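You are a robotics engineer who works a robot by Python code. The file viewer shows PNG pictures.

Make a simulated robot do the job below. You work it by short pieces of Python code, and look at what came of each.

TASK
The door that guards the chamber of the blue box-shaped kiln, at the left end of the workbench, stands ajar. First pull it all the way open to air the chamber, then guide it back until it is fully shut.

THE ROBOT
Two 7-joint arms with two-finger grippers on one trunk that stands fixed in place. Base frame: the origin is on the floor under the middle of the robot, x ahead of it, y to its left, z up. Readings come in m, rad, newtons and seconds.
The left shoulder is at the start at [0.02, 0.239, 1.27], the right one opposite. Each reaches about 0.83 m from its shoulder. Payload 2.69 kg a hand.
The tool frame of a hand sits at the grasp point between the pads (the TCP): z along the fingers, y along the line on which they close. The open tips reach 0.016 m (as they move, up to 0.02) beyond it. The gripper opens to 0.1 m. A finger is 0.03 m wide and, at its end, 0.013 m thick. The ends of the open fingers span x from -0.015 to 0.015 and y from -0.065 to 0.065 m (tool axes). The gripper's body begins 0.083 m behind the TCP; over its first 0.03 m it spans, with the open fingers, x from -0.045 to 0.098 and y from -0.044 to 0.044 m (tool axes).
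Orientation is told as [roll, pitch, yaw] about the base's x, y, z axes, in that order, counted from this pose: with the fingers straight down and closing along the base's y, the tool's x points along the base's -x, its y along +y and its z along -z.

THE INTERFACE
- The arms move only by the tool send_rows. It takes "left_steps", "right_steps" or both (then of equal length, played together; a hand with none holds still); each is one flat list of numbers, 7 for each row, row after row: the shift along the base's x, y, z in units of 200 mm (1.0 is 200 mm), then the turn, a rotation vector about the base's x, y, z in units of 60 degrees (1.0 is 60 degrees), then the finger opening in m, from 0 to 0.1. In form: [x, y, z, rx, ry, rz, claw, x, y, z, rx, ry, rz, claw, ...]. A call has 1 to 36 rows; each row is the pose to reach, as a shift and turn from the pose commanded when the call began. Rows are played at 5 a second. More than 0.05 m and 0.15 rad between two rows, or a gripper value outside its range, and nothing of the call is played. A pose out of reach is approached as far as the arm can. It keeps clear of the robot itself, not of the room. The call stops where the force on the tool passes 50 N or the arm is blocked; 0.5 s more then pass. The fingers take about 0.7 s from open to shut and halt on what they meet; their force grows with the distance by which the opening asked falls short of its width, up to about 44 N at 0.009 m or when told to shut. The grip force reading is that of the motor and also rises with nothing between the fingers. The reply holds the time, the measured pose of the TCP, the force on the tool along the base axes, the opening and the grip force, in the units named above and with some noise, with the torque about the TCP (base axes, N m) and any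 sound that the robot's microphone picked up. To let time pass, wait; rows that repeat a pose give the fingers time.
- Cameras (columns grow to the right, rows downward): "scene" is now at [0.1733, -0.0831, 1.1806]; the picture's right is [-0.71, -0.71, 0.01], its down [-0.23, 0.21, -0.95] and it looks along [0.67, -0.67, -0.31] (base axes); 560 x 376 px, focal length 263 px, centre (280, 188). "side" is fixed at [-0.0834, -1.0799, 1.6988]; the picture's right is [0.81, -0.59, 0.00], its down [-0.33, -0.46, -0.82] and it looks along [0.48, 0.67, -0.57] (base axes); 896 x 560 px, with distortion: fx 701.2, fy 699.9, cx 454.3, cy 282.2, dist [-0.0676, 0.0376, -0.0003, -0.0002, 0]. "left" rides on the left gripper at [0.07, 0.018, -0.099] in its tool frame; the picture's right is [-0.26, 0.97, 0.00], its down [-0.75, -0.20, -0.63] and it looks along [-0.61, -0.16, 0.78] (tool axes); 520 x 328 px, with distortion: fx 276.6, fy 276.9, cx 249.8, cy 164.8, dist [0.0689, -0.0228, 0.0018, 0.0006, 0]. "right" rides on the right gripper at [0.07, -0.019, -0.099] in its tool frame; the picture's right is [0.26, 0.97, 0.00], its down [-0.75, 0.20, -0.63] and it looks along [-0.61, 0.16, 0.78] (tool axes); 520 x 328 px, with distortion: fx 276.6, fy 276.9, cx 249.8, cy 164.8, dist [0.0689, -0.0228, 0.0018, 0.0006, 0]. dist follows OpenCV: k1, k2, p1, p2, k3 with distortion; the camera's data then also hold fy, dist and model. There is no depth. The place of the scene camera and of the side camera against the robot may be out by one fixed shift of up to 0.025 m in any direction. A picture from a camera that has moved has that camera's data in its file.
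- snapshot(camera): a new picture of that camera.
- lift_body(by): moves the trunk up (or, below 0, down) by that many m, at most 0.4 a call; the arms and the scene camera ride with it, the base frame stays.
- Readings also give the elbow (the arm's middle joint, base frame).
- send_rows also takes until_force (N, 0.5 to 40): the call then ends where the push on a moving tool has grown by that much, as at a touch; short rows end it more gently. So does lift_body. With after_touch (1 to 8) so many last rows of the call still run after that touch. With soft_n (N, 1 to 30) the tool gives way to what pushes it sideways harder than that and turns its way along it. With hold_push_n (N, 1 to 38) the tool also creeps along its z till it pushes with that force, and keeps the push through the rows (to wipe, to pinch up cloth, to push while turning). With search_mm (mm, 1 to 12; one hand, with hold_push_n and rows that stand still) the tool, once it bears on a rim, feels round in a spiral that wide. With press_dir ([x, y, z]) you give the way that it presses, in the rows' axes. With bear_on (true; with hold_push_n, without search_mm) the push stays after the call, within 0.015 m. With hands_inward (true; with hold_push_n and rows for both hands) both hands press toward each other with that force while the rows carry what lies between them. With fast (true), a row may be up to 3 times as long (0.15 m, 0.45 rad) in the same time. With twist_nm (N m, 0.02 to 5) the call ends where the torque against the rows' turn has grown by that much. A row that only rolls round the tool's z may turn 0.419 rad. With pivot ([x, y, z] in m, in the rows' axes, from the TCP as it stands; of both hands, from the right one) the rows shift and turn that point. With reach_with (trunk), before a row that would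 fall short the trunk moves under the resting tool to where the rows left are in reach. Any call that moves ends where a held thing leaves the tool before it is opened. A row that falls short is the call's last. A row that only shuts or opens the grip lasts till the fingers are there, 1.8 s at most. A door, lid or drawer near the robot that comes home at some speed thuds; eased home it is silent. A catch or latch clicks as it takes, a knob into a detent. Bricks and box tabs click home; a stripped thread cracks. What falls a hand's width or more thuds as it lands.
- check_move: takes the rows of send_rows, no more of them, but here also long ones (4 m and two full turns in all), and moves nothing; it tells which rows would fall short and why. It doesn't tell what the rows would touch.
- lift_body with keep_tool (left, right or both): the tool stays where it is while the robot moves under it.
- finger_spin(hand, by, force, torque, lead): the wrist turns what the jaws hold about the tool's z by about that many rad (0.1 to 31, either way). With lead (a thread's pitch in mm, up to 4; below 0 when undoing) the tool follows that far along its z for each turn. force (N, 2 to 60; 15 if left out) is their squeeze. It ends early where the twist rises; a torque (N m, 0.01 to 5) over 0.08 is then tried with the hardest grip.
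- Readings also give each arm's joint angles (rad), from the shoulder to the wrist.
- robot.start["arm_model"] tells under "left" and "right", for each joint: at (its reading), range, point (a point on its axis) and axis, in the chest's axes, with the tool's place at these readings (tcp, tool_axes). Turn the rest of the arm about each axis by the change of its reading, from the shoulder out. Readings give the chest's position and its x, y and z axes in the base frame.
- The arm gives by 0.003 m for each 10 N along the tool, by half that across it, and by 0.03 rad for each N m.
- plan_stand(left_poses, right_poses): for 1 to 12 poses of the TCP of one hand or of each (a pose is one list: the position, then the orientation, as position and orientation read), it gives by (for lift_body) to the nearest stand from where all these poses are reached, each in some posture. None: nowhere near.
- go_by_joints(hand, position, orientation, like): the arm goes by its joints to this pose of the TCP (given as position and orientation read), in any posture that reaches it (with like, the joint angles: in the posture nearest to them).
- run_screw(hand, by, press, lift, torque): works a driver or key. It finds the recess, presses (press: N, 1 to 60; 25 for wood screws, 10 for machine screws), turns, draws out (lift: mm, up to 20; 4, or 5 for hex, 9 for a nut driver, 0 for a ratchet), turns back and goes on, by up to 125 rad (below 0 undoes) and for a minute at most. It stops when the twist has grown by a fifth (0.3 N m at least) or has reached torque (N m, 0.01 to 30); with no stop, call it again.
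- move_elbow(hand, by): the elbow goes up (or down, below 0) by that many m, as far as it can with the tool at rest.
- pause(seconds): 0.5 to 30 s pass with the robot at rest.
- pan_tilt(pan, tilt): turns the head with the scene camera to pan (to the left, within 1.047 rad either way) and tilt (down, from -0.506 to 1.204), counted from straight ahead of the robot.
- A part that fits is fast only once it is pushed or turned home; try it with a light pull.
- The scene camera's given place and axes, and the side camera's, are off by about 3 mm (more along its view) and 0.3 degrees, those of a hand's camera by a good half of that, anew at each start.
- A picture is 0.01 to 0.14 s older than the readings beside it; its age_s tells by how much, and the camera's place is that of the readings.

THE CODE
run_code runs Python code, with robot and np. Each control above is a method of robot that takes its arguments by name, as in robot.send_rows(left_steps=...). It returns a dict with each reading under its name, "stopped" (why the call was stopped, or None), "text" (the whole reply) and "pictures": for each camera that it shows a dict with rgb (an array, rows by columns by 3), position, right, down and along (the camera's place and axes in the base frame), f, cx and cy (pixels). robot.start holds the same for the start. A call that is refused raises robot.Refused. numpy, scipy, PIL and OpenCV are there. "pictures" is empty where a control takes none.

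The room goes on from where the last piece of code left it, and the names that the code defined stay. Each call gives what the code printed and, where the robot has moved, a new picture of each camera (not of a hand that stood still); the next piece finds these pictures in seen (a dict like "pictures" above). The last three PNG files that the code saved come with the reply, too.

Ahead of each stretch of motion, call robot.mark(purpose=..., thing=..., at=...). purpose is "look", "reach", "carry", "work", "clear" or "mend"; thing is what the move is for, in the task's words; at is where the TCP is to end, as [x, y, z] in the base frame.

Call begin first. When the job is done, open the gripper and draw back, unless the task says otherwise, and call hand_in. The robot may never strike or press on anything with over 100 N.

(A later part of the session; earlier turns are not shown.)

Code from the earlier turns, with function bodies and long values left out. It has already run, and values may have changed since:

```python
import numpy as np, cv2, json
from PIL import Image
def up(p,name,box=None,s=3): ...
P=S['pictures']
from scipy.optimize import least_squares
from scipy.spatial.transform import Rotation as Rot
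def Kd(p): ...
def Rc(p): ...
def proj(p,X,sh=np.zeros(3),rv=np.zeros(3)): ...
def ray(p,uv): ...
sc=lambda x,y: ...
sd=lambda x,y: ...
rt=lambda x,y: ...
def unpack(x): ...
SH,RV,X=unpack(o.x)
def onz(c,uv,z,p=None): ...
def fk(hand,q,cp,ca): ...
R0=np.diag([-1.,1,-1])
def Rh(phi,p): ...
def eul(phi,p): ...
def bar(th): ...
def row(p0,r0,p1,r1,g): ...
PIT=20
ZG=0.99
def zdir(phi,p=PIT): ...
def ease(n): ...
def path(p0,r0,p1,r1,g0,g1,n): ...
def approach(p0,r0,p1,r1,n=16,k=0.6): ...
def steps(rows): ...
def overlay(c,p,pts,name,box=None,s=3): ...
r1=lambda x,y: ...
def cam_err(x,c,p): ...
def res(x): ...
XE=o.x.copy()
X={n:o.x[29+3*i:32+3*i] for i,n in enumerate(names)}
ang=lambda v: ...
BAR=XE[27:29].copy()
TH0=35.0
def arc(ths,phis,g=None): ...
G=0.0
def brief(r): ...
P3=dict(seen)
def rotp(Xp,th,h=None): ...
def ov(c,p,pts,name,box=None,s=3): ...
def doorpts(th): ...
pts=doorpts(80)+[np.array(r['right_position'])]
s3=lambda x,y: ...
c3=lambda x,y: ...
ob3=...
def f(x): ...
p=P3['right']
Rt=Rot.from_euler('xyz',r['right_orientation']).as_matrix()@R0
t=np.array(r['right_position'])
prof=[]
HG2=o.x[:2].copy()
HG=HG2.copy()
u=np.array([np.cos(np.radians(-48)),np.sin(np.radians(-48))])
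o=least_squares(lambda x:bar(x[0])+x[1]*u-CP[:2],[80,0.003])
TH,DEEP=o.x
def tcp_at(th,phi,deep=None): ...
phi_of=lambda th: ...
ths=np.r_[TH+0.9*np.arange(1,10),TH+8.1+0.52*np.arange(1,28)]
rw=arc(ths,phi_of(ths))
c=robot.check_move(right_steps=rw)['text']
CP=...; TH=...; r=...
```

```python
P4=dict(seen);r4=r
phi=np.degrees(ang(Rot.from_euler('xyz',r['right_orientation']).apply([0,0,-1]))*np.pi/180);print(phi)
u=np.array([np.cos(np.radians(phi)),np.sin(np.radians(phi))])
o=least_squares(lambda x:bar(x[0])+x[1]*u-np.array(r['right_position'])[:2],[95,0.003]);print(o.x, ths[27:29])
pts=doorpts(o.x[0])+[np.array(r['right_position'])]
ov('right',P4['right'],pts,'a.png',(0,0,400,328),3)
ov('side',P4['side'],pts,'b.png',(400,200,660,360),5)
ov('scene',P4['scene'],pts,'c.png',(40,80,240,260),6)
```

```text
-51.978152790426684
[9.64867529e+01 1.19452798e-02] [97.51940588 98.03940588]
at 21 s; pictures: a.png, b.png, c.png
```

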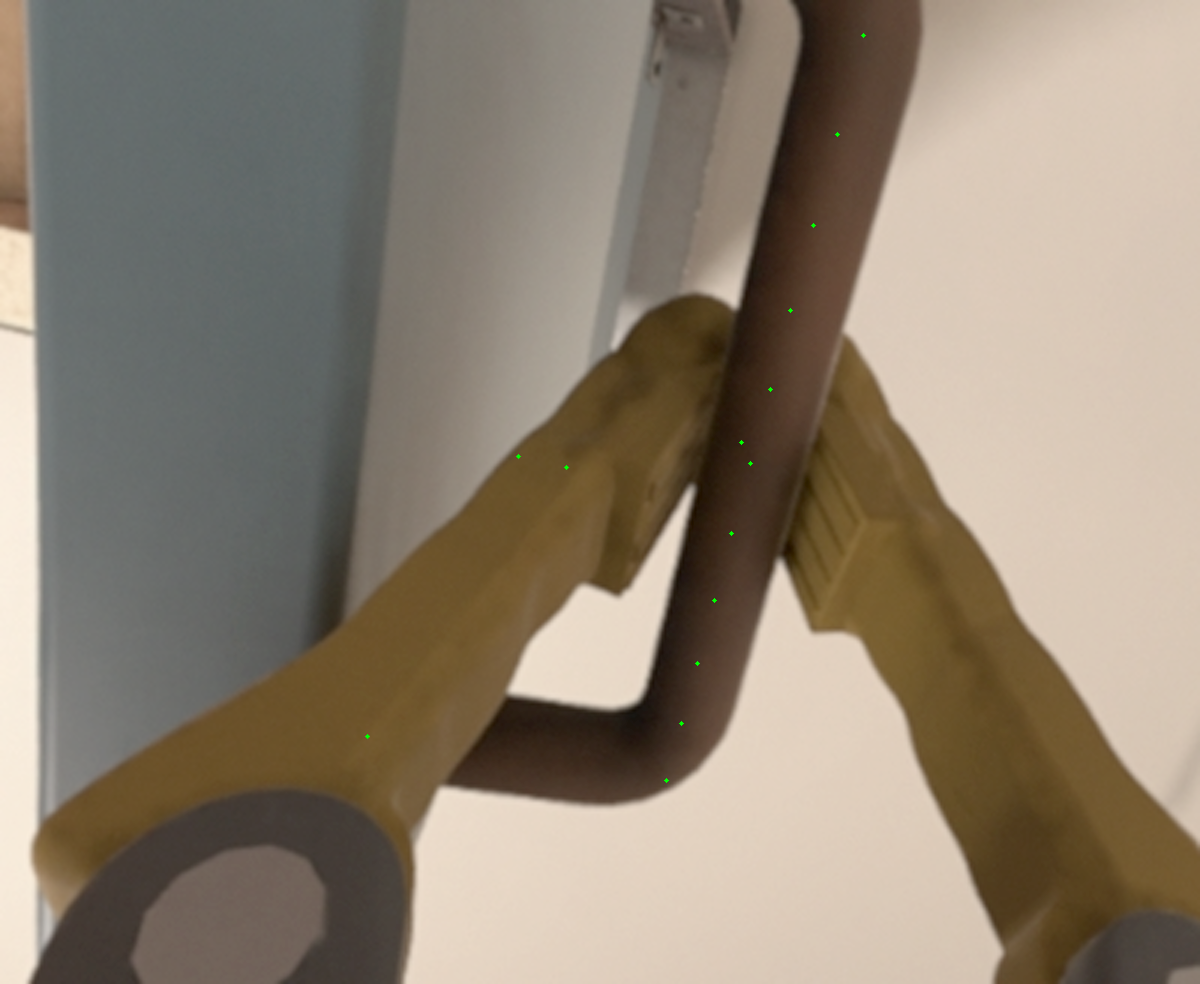

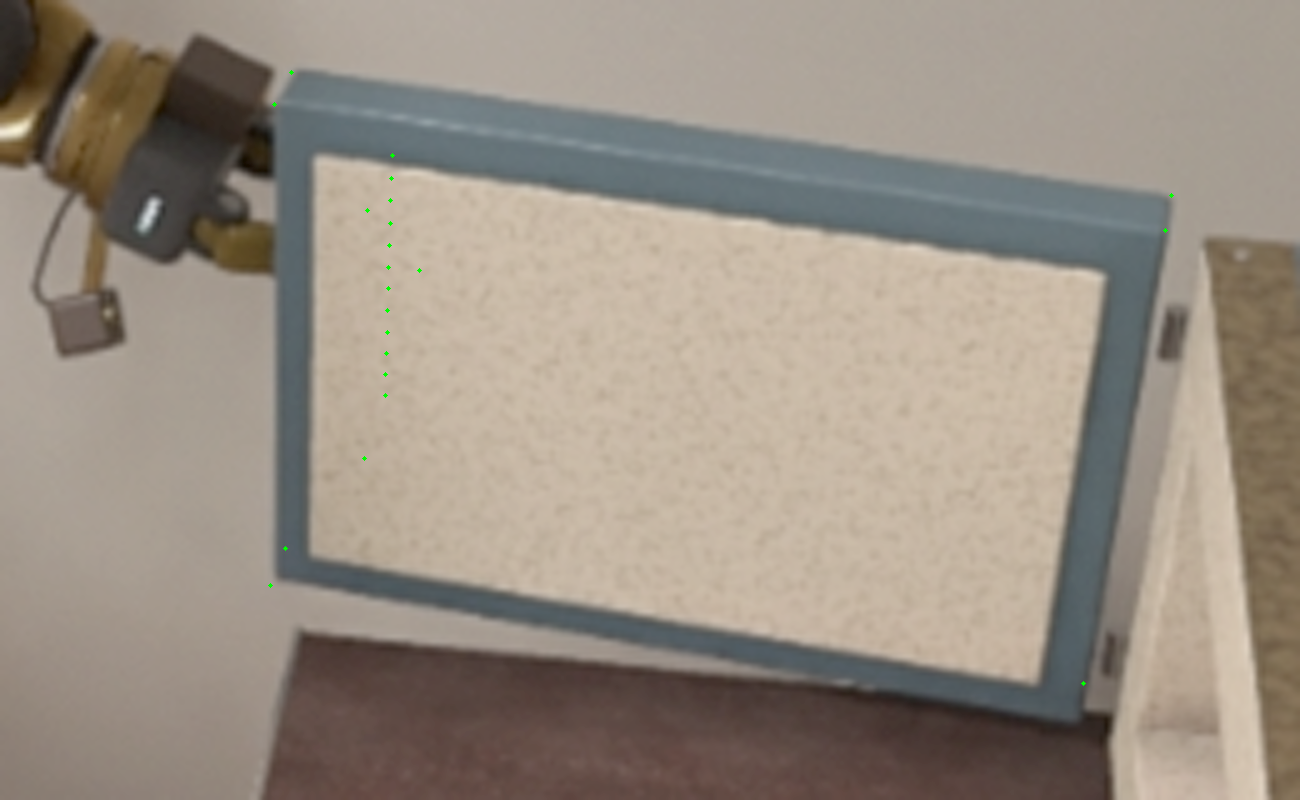

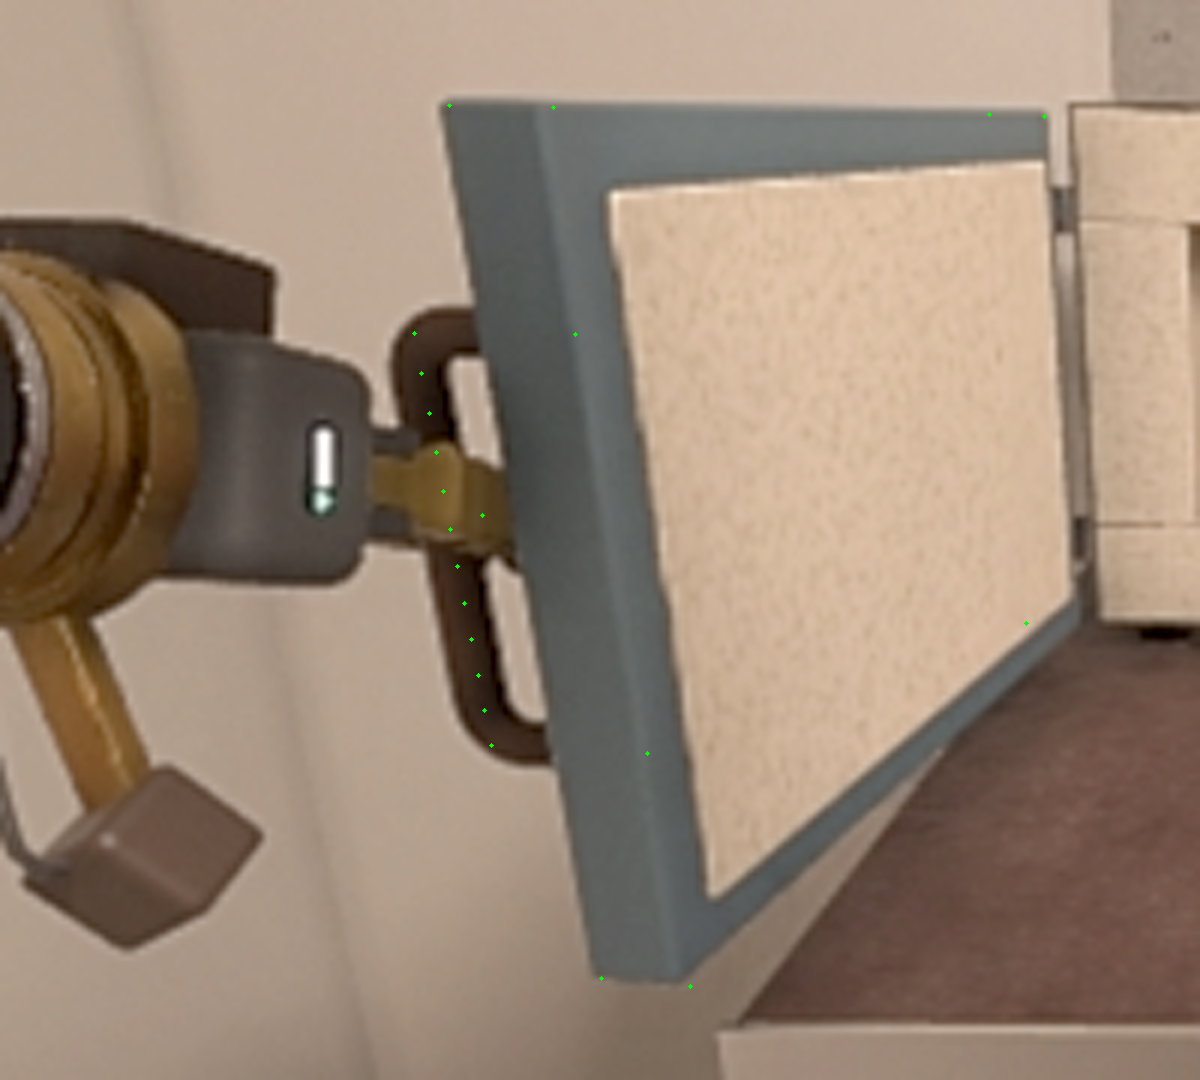

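```python
TH=96.5;DEEP=0.011
phi_of=lambda th:np.interp(th,[96.5,100,105,110],[-52,-55,-58.5,-61])
CP=tcp_at(TH,-52);CR=Rh(-52,PIT)
ths=TH+np.cumsum(np.r_[np.full(6,0.25),np.full(20,0.42)])
rw=arc(ths,phi_of(ths));c=robot.check_move(right_steps=rw)['text'];print(c,ths[-1])
def state(r):
    phi=ang(Rot.from_euler('xyz',r['right_orientation']).apply([0,0,-1]))
    u=np.array([np.cos(np.radians(phi)),np.sin(np.radians(phi))])
    th,dp=least_squares(lambda x:bar(x[0])+x[1]*u-np.array(r['right_position'])[:2],[TH,0.005]).x
    rad=(bar(th)-HG)/np.linalg.norm(bar(th)-HG);tg=np.array([rad[1],-rad[0]]);F=np.array(r['right_force'])[:2]
    print('theta %.2f deep %.4f phi %.1f  Frad_out %.1f Ftan_open %.1f'%(th,dp,phi,F@rad,F@tg));return th,dp,phi
if 'short' not in c:
    r=robot.send_rows(right_steps=rw,until_force=9);print(r['text']);state(r);print(ths.round(2))
```

```text
every row is in reach 106.4
time: 23.9
left_position: [0.3866, 0.1418, 1.0463]
left_orientation: [0.001, 0.003, 0.0]
left_force: [0.3, 0.0, -1.2]
left_moment: [0.01, -0.04, -0.02]
left_grip_width: 0.1001
left_gripper_force: 0.1
left_joint angles: [2.073, 0.682, 1.272, 2.066, 1.911, 1.419, -1.84]
left_elbow: [0.2589, 0.4202, 1.2912]
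right_position: [0.6358, -0.1858, 0.9916]
right_orientation: [-0.023, -1.225, -0.952]
right_force: [0.8, -2.2, 0.2]
right_moment: [-0.09, 0.0, -0.02]
right_grip_width: 0.0015
right_gripper_force: 40.8
right_joint angles: [1.951, -0.216, 0.407, 1.218, 1.428, 1.379, -0.799]
right_elbow: [0.3192, -0.1582, 1.2598]
right joints allow a turn about the tool's z of: [3.84, -2.094]
trunk travel left (down, up): [-0.396, 0.294]
chest position: [0.0205, -0.0002, 1.1687]
chest axes: [[0.9998, 0.0, -0.0174], [0.0001, 1.0, 0.0005], [0.0174, -0.0005, 0.9998]]
head pan, tilt: [-0.787, 0.307]
stopped in row 13 (right hand): the force on the tool changed by as much as was asked; the commanded pose now lies on the row's line, as far along as the tool got
theta 99.53 deep 0.0120 phi -55.9  Frad_out -2.3 Ftan_open -0.1
[ 96.75  97.    97.25  97.5   97.75  98.    98.42  98.84  99.26  99.68
 100.1  100.52 100.94 101.36 101.78 102.2  102.62 103.04 103.46 103.88
 104.3  104.72 105.14 105.56 105.98 106.4 ]
at 24 s; pictures: scene, right, side
```

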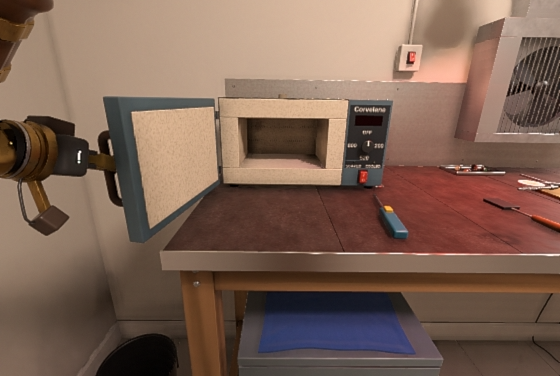

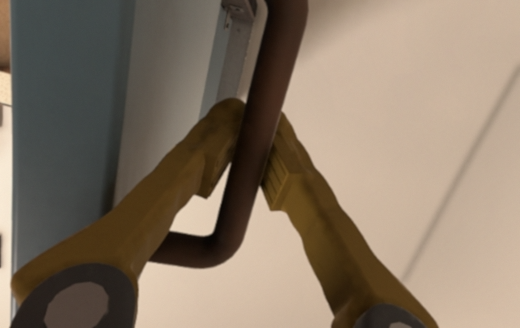

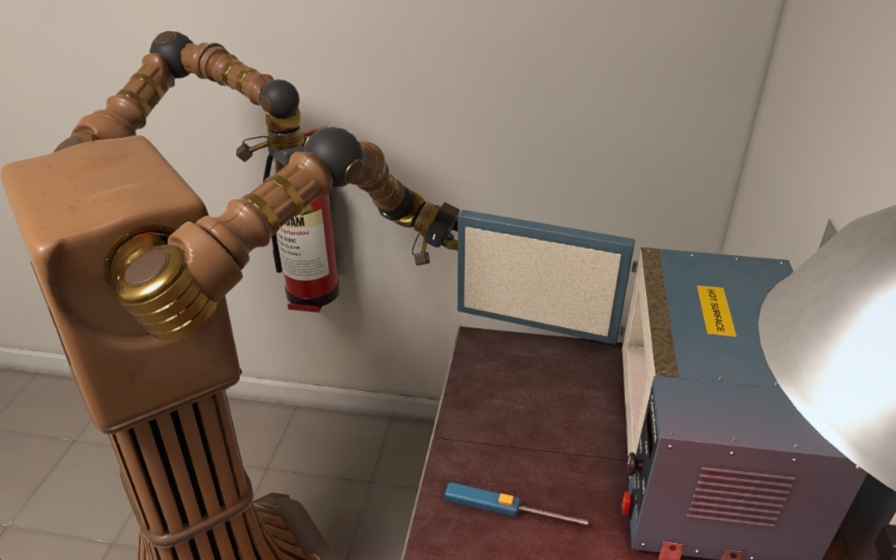

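```python
P5=dict(seen);r5=r
TH,dp,PH=state(r)
CP=tcp_at(TH,PH);CR=Rh(PH,PIT)
ths=TH+np.array([0.2,0.4,0.58,0.58,0.58,0.58,0.58,0.58])
r=robot.send_rows(right_steps=arc(ths,np.full(len(ths),PH)));print(r['text']);state(r)
if r['stopped'] is None: TH=ths[-1];CP=tcp_at(TH,PH)
```

```text
theta 99.53 deep 0.0120 phi -55.9  Frad_out -2.3 Ftan_open -0.1
time: 25.6
left_position: [0.3853, 0.1424, 1.0471]
left_orientation: [0.001, 0.001, 0.0]
left_force: [-0.1, -0.3, 0.3]
left_mean force: [0.08, -0.52, 0.17]
left_moment: [-0.03, -0.02, -0.06]
left_grip_width: 0.1001
left_gripper_force: 0.1
left_joint angles: [2.073, 0.682, 1.272, 2.066, 1.911, 1.419, -1.84]
left_elbow: [0.2589, 0.4202, 1.2912]
right_position: [0.6358, -0.1858, 0.9916]
right_orientation: [-0.023, -1.223, -0.953]
right_force: [-9.0, -6.1, -0.7]
right_mean force: [-8.77, -5.73, 0.14]
right_moment: [-0.14, 0.1, 0.06]
right_grip_width: 0.0015
right_gripper_force: 40.5
right_joint angles: [1.946, -0.216, 0.407, 1.208, 1.429, 1.379, -0.805]
right_elbow: [0.3207, -0.1582, 1.2579]
right joints allow a turn about the tool's z of: [4.887, -2.094]
trunk travel left (down, up): [-0.396, 0.294]
chest position: [0.0197, 0.0002, 1.1691]
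chest axes: [[0.9999, 0.0, -0.0163], [0.0001, 1.0, 0.0007], [0.0163, -0.0007, 0.9999]]
head pan, tilt: [-0.787, 0.307]
theta 99.53 deep 0.0120 phi -56.0  Frad_out -2.1 Ftan_open -10.7
at 26 s; pictures: scene, side
```

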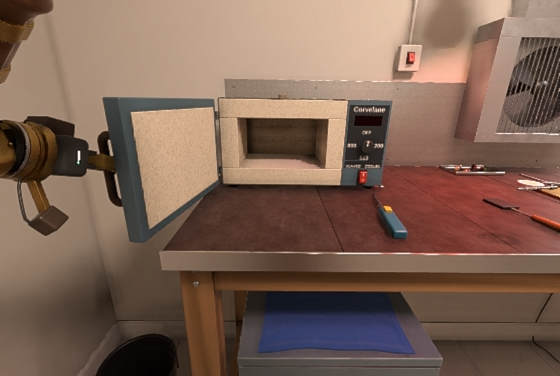

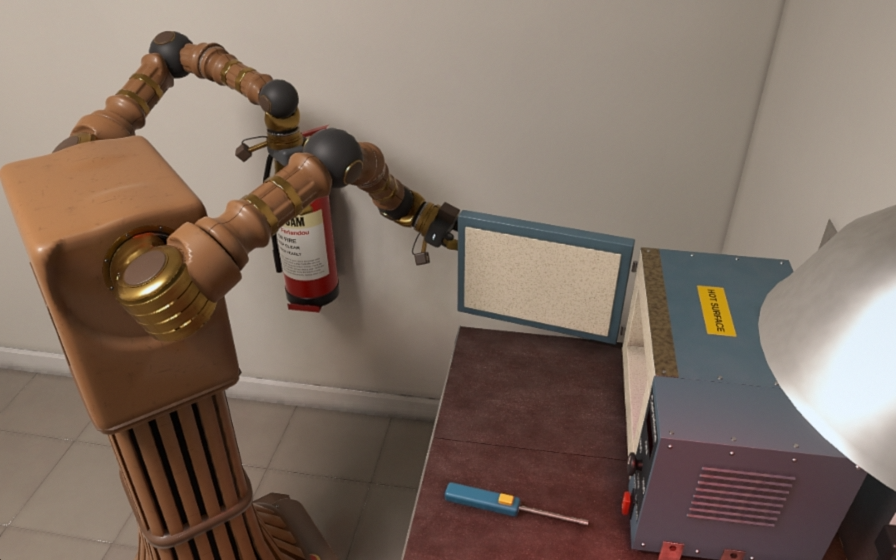

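```python
n=34
t=np.arange(1,n+1)/n
v=np.minimum(np.minimum(t/0.2,(1.03-t)/0.3),1);s=np.cumsum(v)/v.sum()
ths=TH+(3.0-TH)*s;phis=PH+(-8-PH)*s;dps=DEEP+(0.004-DEEP)*np.minimum(s*1.6,1)
rw=[]
for a,b,d in zip(ths,phis,dps): rw+=row(CP,CR,tcp_at(a,b,d),Rh(b,PIT),G)
c=robot.check_move(right_steps=rw)['text'];print(c,steps(rw))
if 'short' not in c:
    robot.mark(purpose='work',thing='kiln door, guided back until fully shut',at=[float(v) for v in tcp_at(0,-6,0.006)])
    r=robot.send_rows(right_steps=rw);print(r['text'])
    if r['stopped'] is None:
        TH=3.0;PH=-8;DEEP=0.004;CP=tcp_at(TH,PH);CR=Rh(PH,PIT);print(CP)
    state(r)
```

```text
every row is in reach (np.float64(0.019070000674830796), np.float64(0.03157812179512577))
time: 32.9
left_position: [0.3881, 0.1435, 1.0455]
left_orientation: [0.0, 0.003, 0.0]
left_force: [-0.5, 0.3, -0.3]
left_moment: [-0.06, -0.02, -0.05]
left_grip_width: 0.1001
left_gripper_force: 0.1
left_joint angles: [2.073, 0.682, 1.272, 2.066, 1.911, 1.417, -1.84]
left_elbow: [0.2589, 0.4202, 1.2912]
right_position: [0.4949, -0.5958, 0.9915]
right_orientation: [0.004, -1.232, -0.138]
right_force: [11.3, 6.3, -0.5]
right_moment: [0.08, -0.1, -0.07]
right_grip_width: 0.0
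right_gripper_force: 39.4
right_joint angles: [2.374, 0.663, -0.639, 1.784, -0.894, 1.025, 0.365]
right_elbow: [0.206, -0.45, 1.3258]
right joints allow a turn about the tool's z of: [3.316, -5.76]
trunk travel left (down, up): [-0.396, 0.294]
chest position: [0.0229, -0.0008, 1.1695]
chest axes: [[0.9998, 0.0001, -0.0188], [-0.0001, 1.0, -0.0002], [0.0188, 0.0002, 0.9998]]
head pan, tilt: [-0.787, 0.307]
[ 0.48778185 -0.59988496  0.99      ]
theta 4.18 deep 0.0142 phi -7.7  Frad_out -12.9 Ftan_open 0.2
at 33 s; pictures: scene, right, side
```

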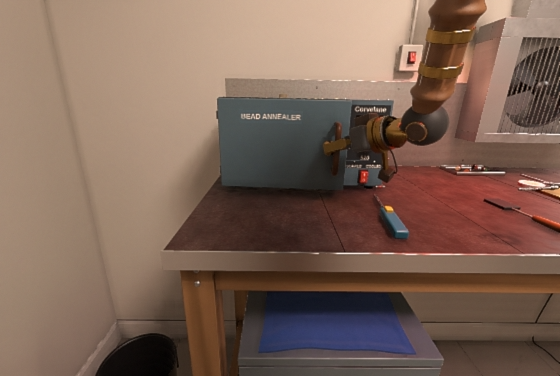

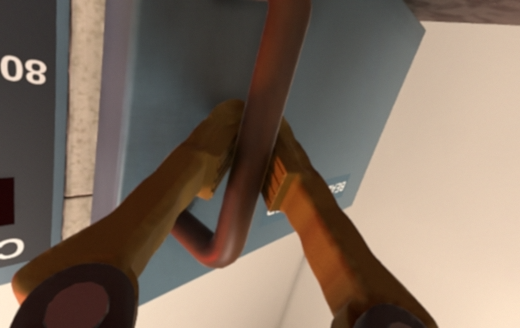

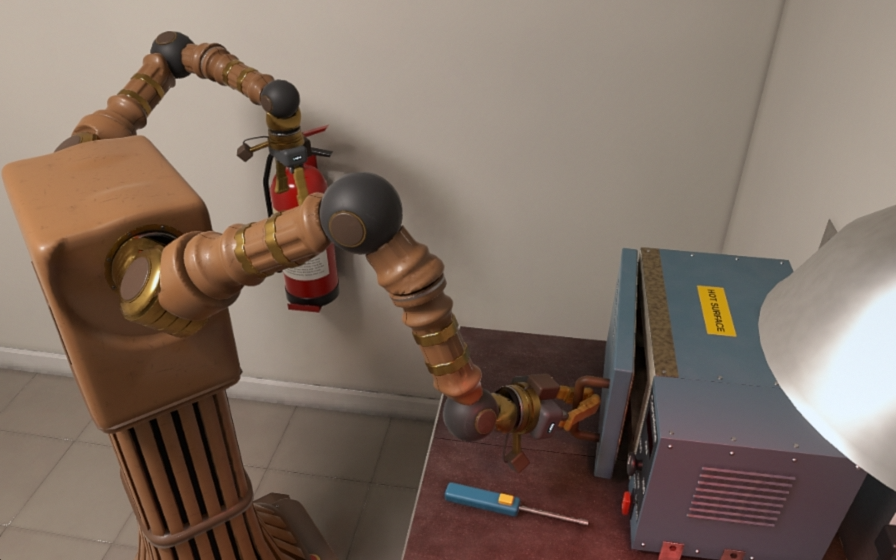

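```python
ths=TH-np.cumsum(np.r_[np.full(6,0.45),np.full(14,0.28)])
phis=PH+(TH-ths)
r=robot.send_rows(right_steps=arc(ths,phis),until_force=11);print(r['text']);print(ths.round(2));st=state(r)
```

```text
time: 36.5
left_position: [0.3875, 0.1427, 1.0466]
left_orientation: [0.002, 0.001, 0.0]
left_force: [0.0, 0.0, 0.0]
left_moment: [0.02, -0.01, 0.02]
left_grip_width: 0.1001
left_gripper_force: 0.0
left_joint angles: [2.073, 0.684, 1.271, 2.066, 1.909, 1.417, -1.841]
left_elbow: [0.2589, 0.4202, 1.2912]
right_position: [0.5053, -0.6137, 0.9916]
right_orientation: [0.02, -1.232, -0.07]
right_force: [0.1, 0.6, 0.1]
right_moment: [-0.01, -0.04, -0.04]
right_grip_width: 0.0
right_gripper_force: 38.7
right_joint angles: [2.332, 0.71, -0.632, 1.632, -1.056, 1.014, 0.49]
right_elbow: [0.205, -0.4603, 1.3154]
right joints allow a turn about the tool's z of: [2.967, -5.585]
trunk travel left (down, up): [-0.396, 0.294]
chest position: [0.0215, 0.0001, 1.1687]
chest axes: [[0.9998, 0.0001, -0.0174], [-0.0001, 1.0, 0.0], [0.0174, 0.0, 0.9998]]
head pan, tilt: [-0.787, 0.307]
heard: click
stopped in row 15 (right hand): the force on the tool changed by as much as was asked; the commanded pose now lies on the row's line, as far along as the tool got
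[ 2.55  2.1   1.65  1.2   0.75  0.3   0.02 -0.26 -0.54 -0.82 -1.1  -1.38
 -1.66 -1.94 -2.22 -2.5  -2.78 -3.06 -3.34 -3.62]
theta -0.05 deep 0.0133 phi -2.8  Frad_out -0.4 Ftan_open 0.5
at 37 s; pictures: scene, right, side
```

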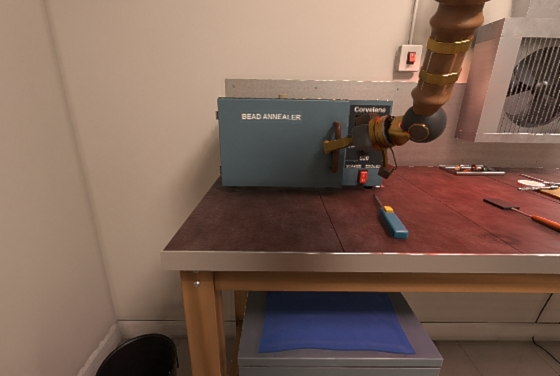

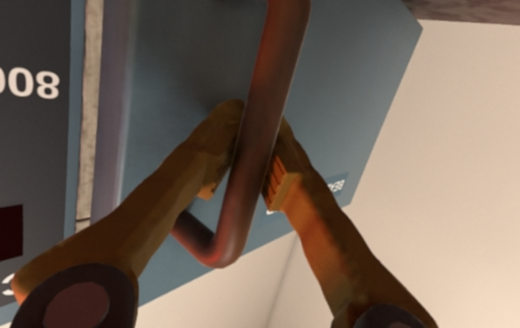

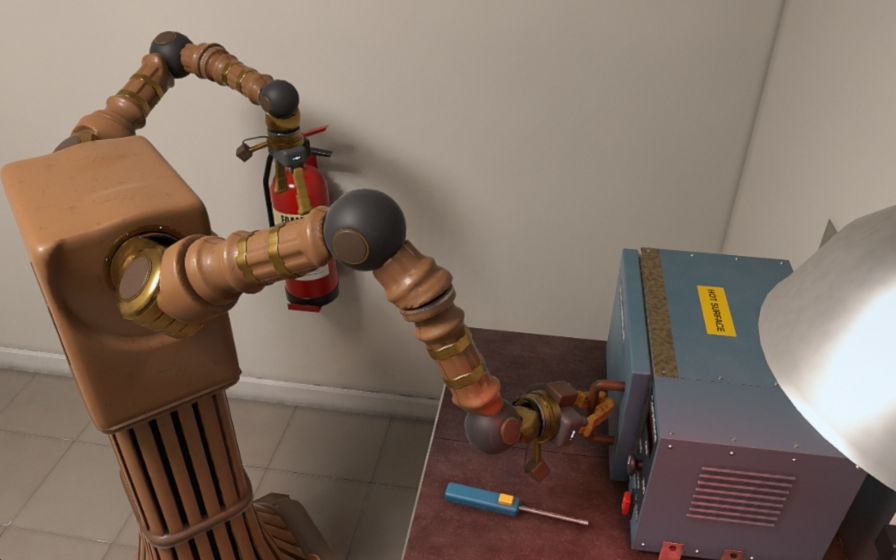

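```python
P6=dict(seen);r6=r
ov('side',P6['side'],doorpts(0)+[X['K1'],X['K2']],'a.png',(560,235,700,490),5)
T=np.array(r['right_position']);Rr=Rot.from_euler('xyz',r['right_orientation']);Rt=Rr.as_matrix()@R0
nrm=np.array([-1,1,0])/2**.5;A0=rotp(X['A'],0)
for g in (0,0.02,0.025,0.03):
    print(g,[round(float((T+Rt@np.array([-0.015,-(g/2*1.2+0.013),0.02])-A0)@nrm),4)])
```

```text
0 [0.005]
0.02 [-0.003]
0.025 [-0.005]
0.03 [-0.0071]
at 37 s; pictures: a.png
```

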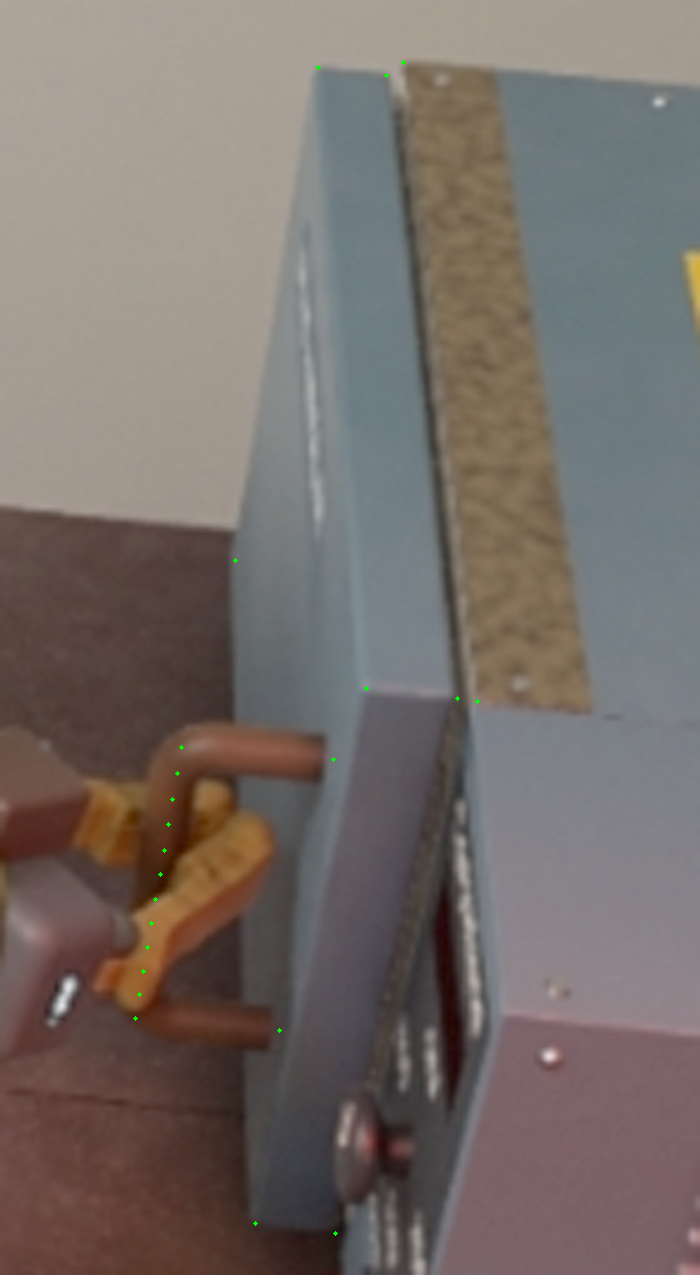

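```python
zd=Rt[:,2];end=np.array([0.365,-0.565,1.055])
robot.mark(purpose='clear',thing='kiln door',at=[float(v) for v in end])
rw=[0,0,0,0,0,0,0.018]
c1=T-0.06*zd;c2=T-0.12*zd
for s in ease(13):
    p=(1-s)**3*T+3*s*(1-s)**2*c1+3*s*s*(1-s)*c2+s**3*end
    back=(T-p)@zd
    g=np.interp(back,[0,0.003,0.012,0.025,0.045,0.14],[0.018,0.022,0.028,0.034,0.04,0.09])
    rw+=row(T,Rr,p,Rr,float(g))
print(np.array(rw).reshape(-1,7)[:,[0,1,2,6]].round(4)*[.2,.2,.2,1])
c=robot.check_move(right_steps=rw)['text'];print(c)
if 'short' not in c:
    r=robot.send_rows(right_steps=rw);print(r['text'])
```

```text
[[ 0.0000e+00  0.0000e+00  0.0000e+00  1.8000e-02]
 [-2.8600e-03  1.4000e-04  1.0000e-03  2.2000e-02]
 [-1.0800e-02  5.4000e-04  3.8200e-03  2.7600e-02]
 [-2.2860e-02  1.2200e-03  8.1000e-03  3.3700e-02]
 [-3.7940e-02  2.3400e-03  1.3540e-02  3.8600e-02]
 [-5.4900e-02  4.1800e-03  1.9860e-02  4.7100e-02]
 [-7.2480e-02  7.1600e-03  2.6780e-02  5.7100e-02]
 [-8.9480e-02  1.1620e-02  3.3980e-02  6.6900e-02]
 [-1.0480e-01  1.7700e-02  4.1160e-02  7.5900e-02]
 [-1.1770e-01  2.5180e-02  4.7980e-02  8.3700e-02]
 [-1.2772e-01  3.3300e-02  5.4040e-02  8.9900e-02]
 [-1.3474e-01  4.0920e-02  5.8940e-02  9.0000e-02]
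 [-1.3890e-01  4.6560e-02  6.2220e-02  9.0000e-02]
 [-1.4030e-01  4.8700e-02  6.3400e-02  9.0000e-02]]
every row is in reach
time: 39.9
left_position: [0.3874, 0.1426, 1.0467]
left_orientation: [0.002, 0.001, 0.0]
left_force: [0.8, 0.2, 0.0]
left_moment: [0.03, 0.02, 0.01]
left_grip_width: 0.1001
left_gripper_force: 0.0
left_joint angles: [2.073, 0.682, 1.271, 2.065, 1.909, 1.417, -1.843]
left_elbow: [0.2589, 0.4202, 1.2912]
right_position: [0.366, -0.564, 1.0531]
right_orientation: [0.019, -1.234, -0.072]
right_force: [0.2, 0.7, -0.1]
right_moment: [-0.01, -0.04, -0.02]
right_grip_width: 0.0898
right_gripper_force: 0.0
right_joint angles: [2.683, 0.553, -1.077, 2.159, -1.18, 1.276, 0.361]
right_elbow: [0.1492, -0.4308, 1.3957]
right joints allow a turn about the tool's z of: [2.618, -3.84]
trunk travel left (down, up): [-0.396, 0.294]
chest position: [0.0212, 0.0001, 1.1687]
chest axes: [[0.9999, 0.0001, -0.0172], [-0.0001, 1.0, 0.0], [0.0172, 0.0, 0.9999]]
head pan, tilt: [-0.787, 0.307]
at 40 s; pictures: scene, right, side
```

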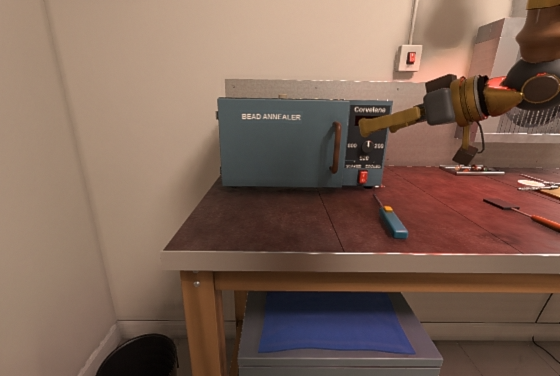

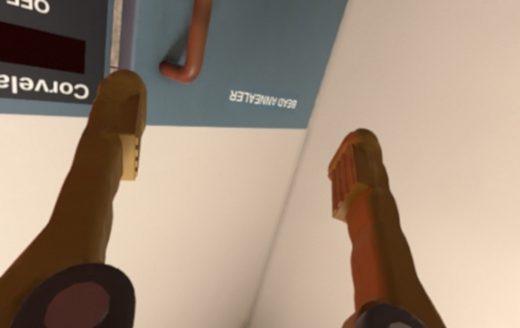

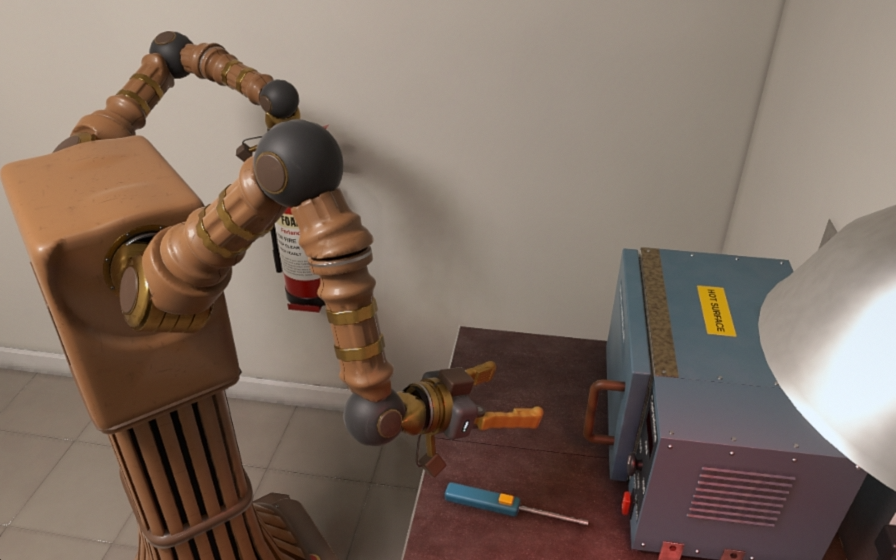

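```python
a=np.hstack([q['side']['rgb'][235:530,570:700] for q in (P,P6,seen)])
Image.fromarray(cv2.resize(a,None,fx=3.5,fy=3.5,interpolation=cv2.INTER_CUBIC)).save('a.png')
gr=lambda q,b:cv2.cvtColor(np.ascontiguousarray(q['side']['rgb'][b[1]:b[3],b[0]:b[2]]),cv2.COLOR_RGB2GRAY).astype(np.float32)
for nme,q,b in [('door edge',P6,(626,355,650,400)),('kiln',P,(660,270,760,520)),('tool on bench',P,(470,485,600,535))]:
    W=np.eye(2,3,dtype=np.float32);print(nme,cv2.findTransformECC(gr(q,b),gr(seen,b),W,cv2.MOTION_TRANSLATION)[1][:,2])
```

```text
door edge [0.3863255  0.12200627]
kiln [-0.01070723 -0.00609464]
tool on bench [ 0.0394176  -0.00443289]
at 40 s; pictures: a.png
```

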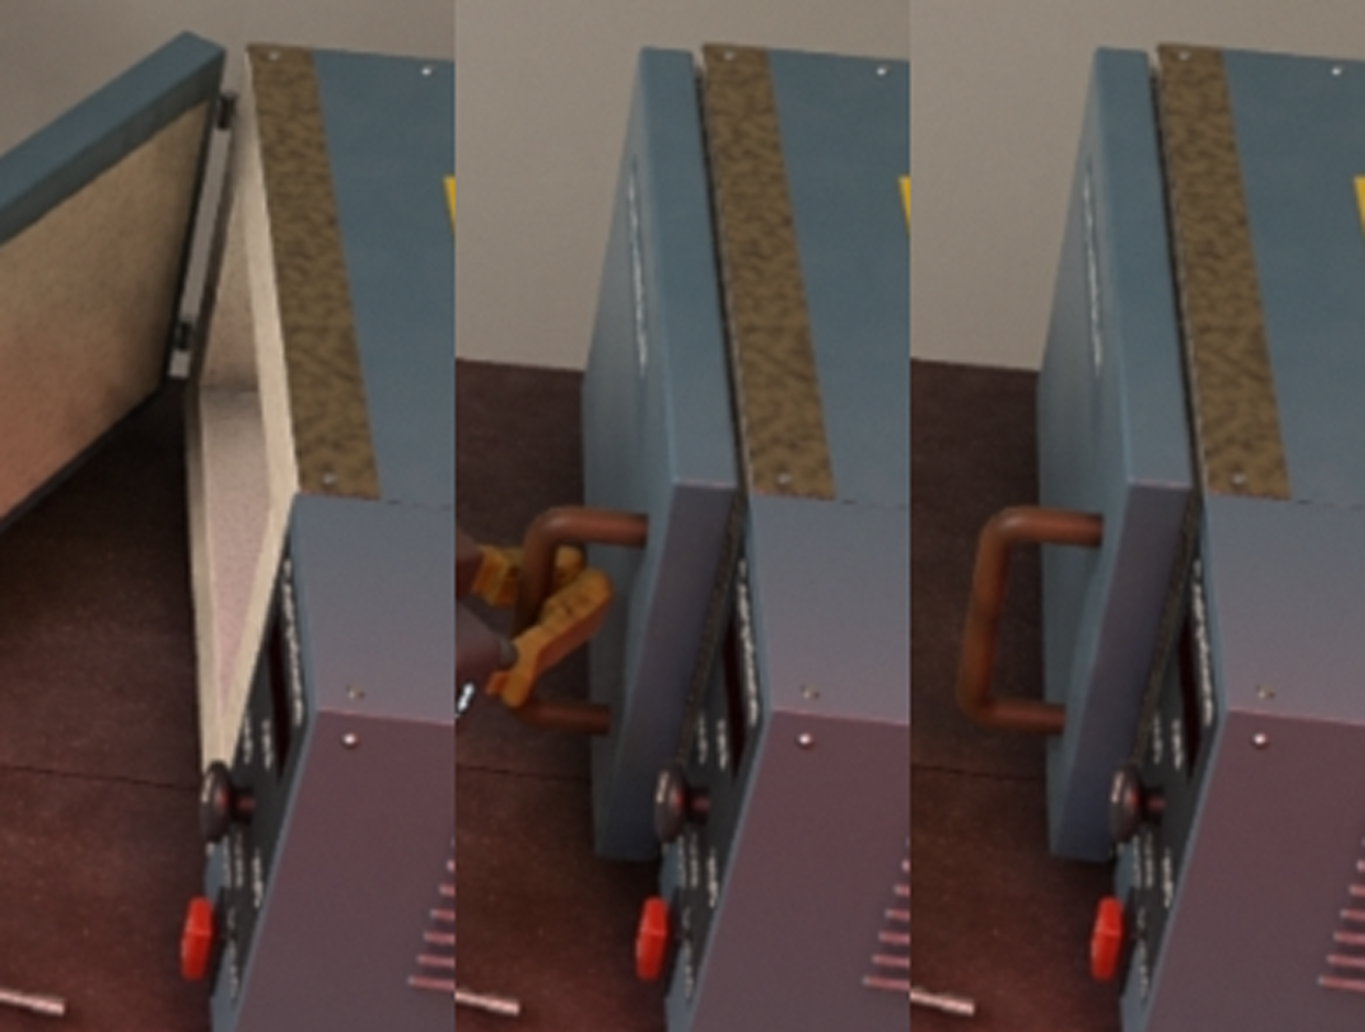

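Request:
hand_in()

```text
Handed in.
```

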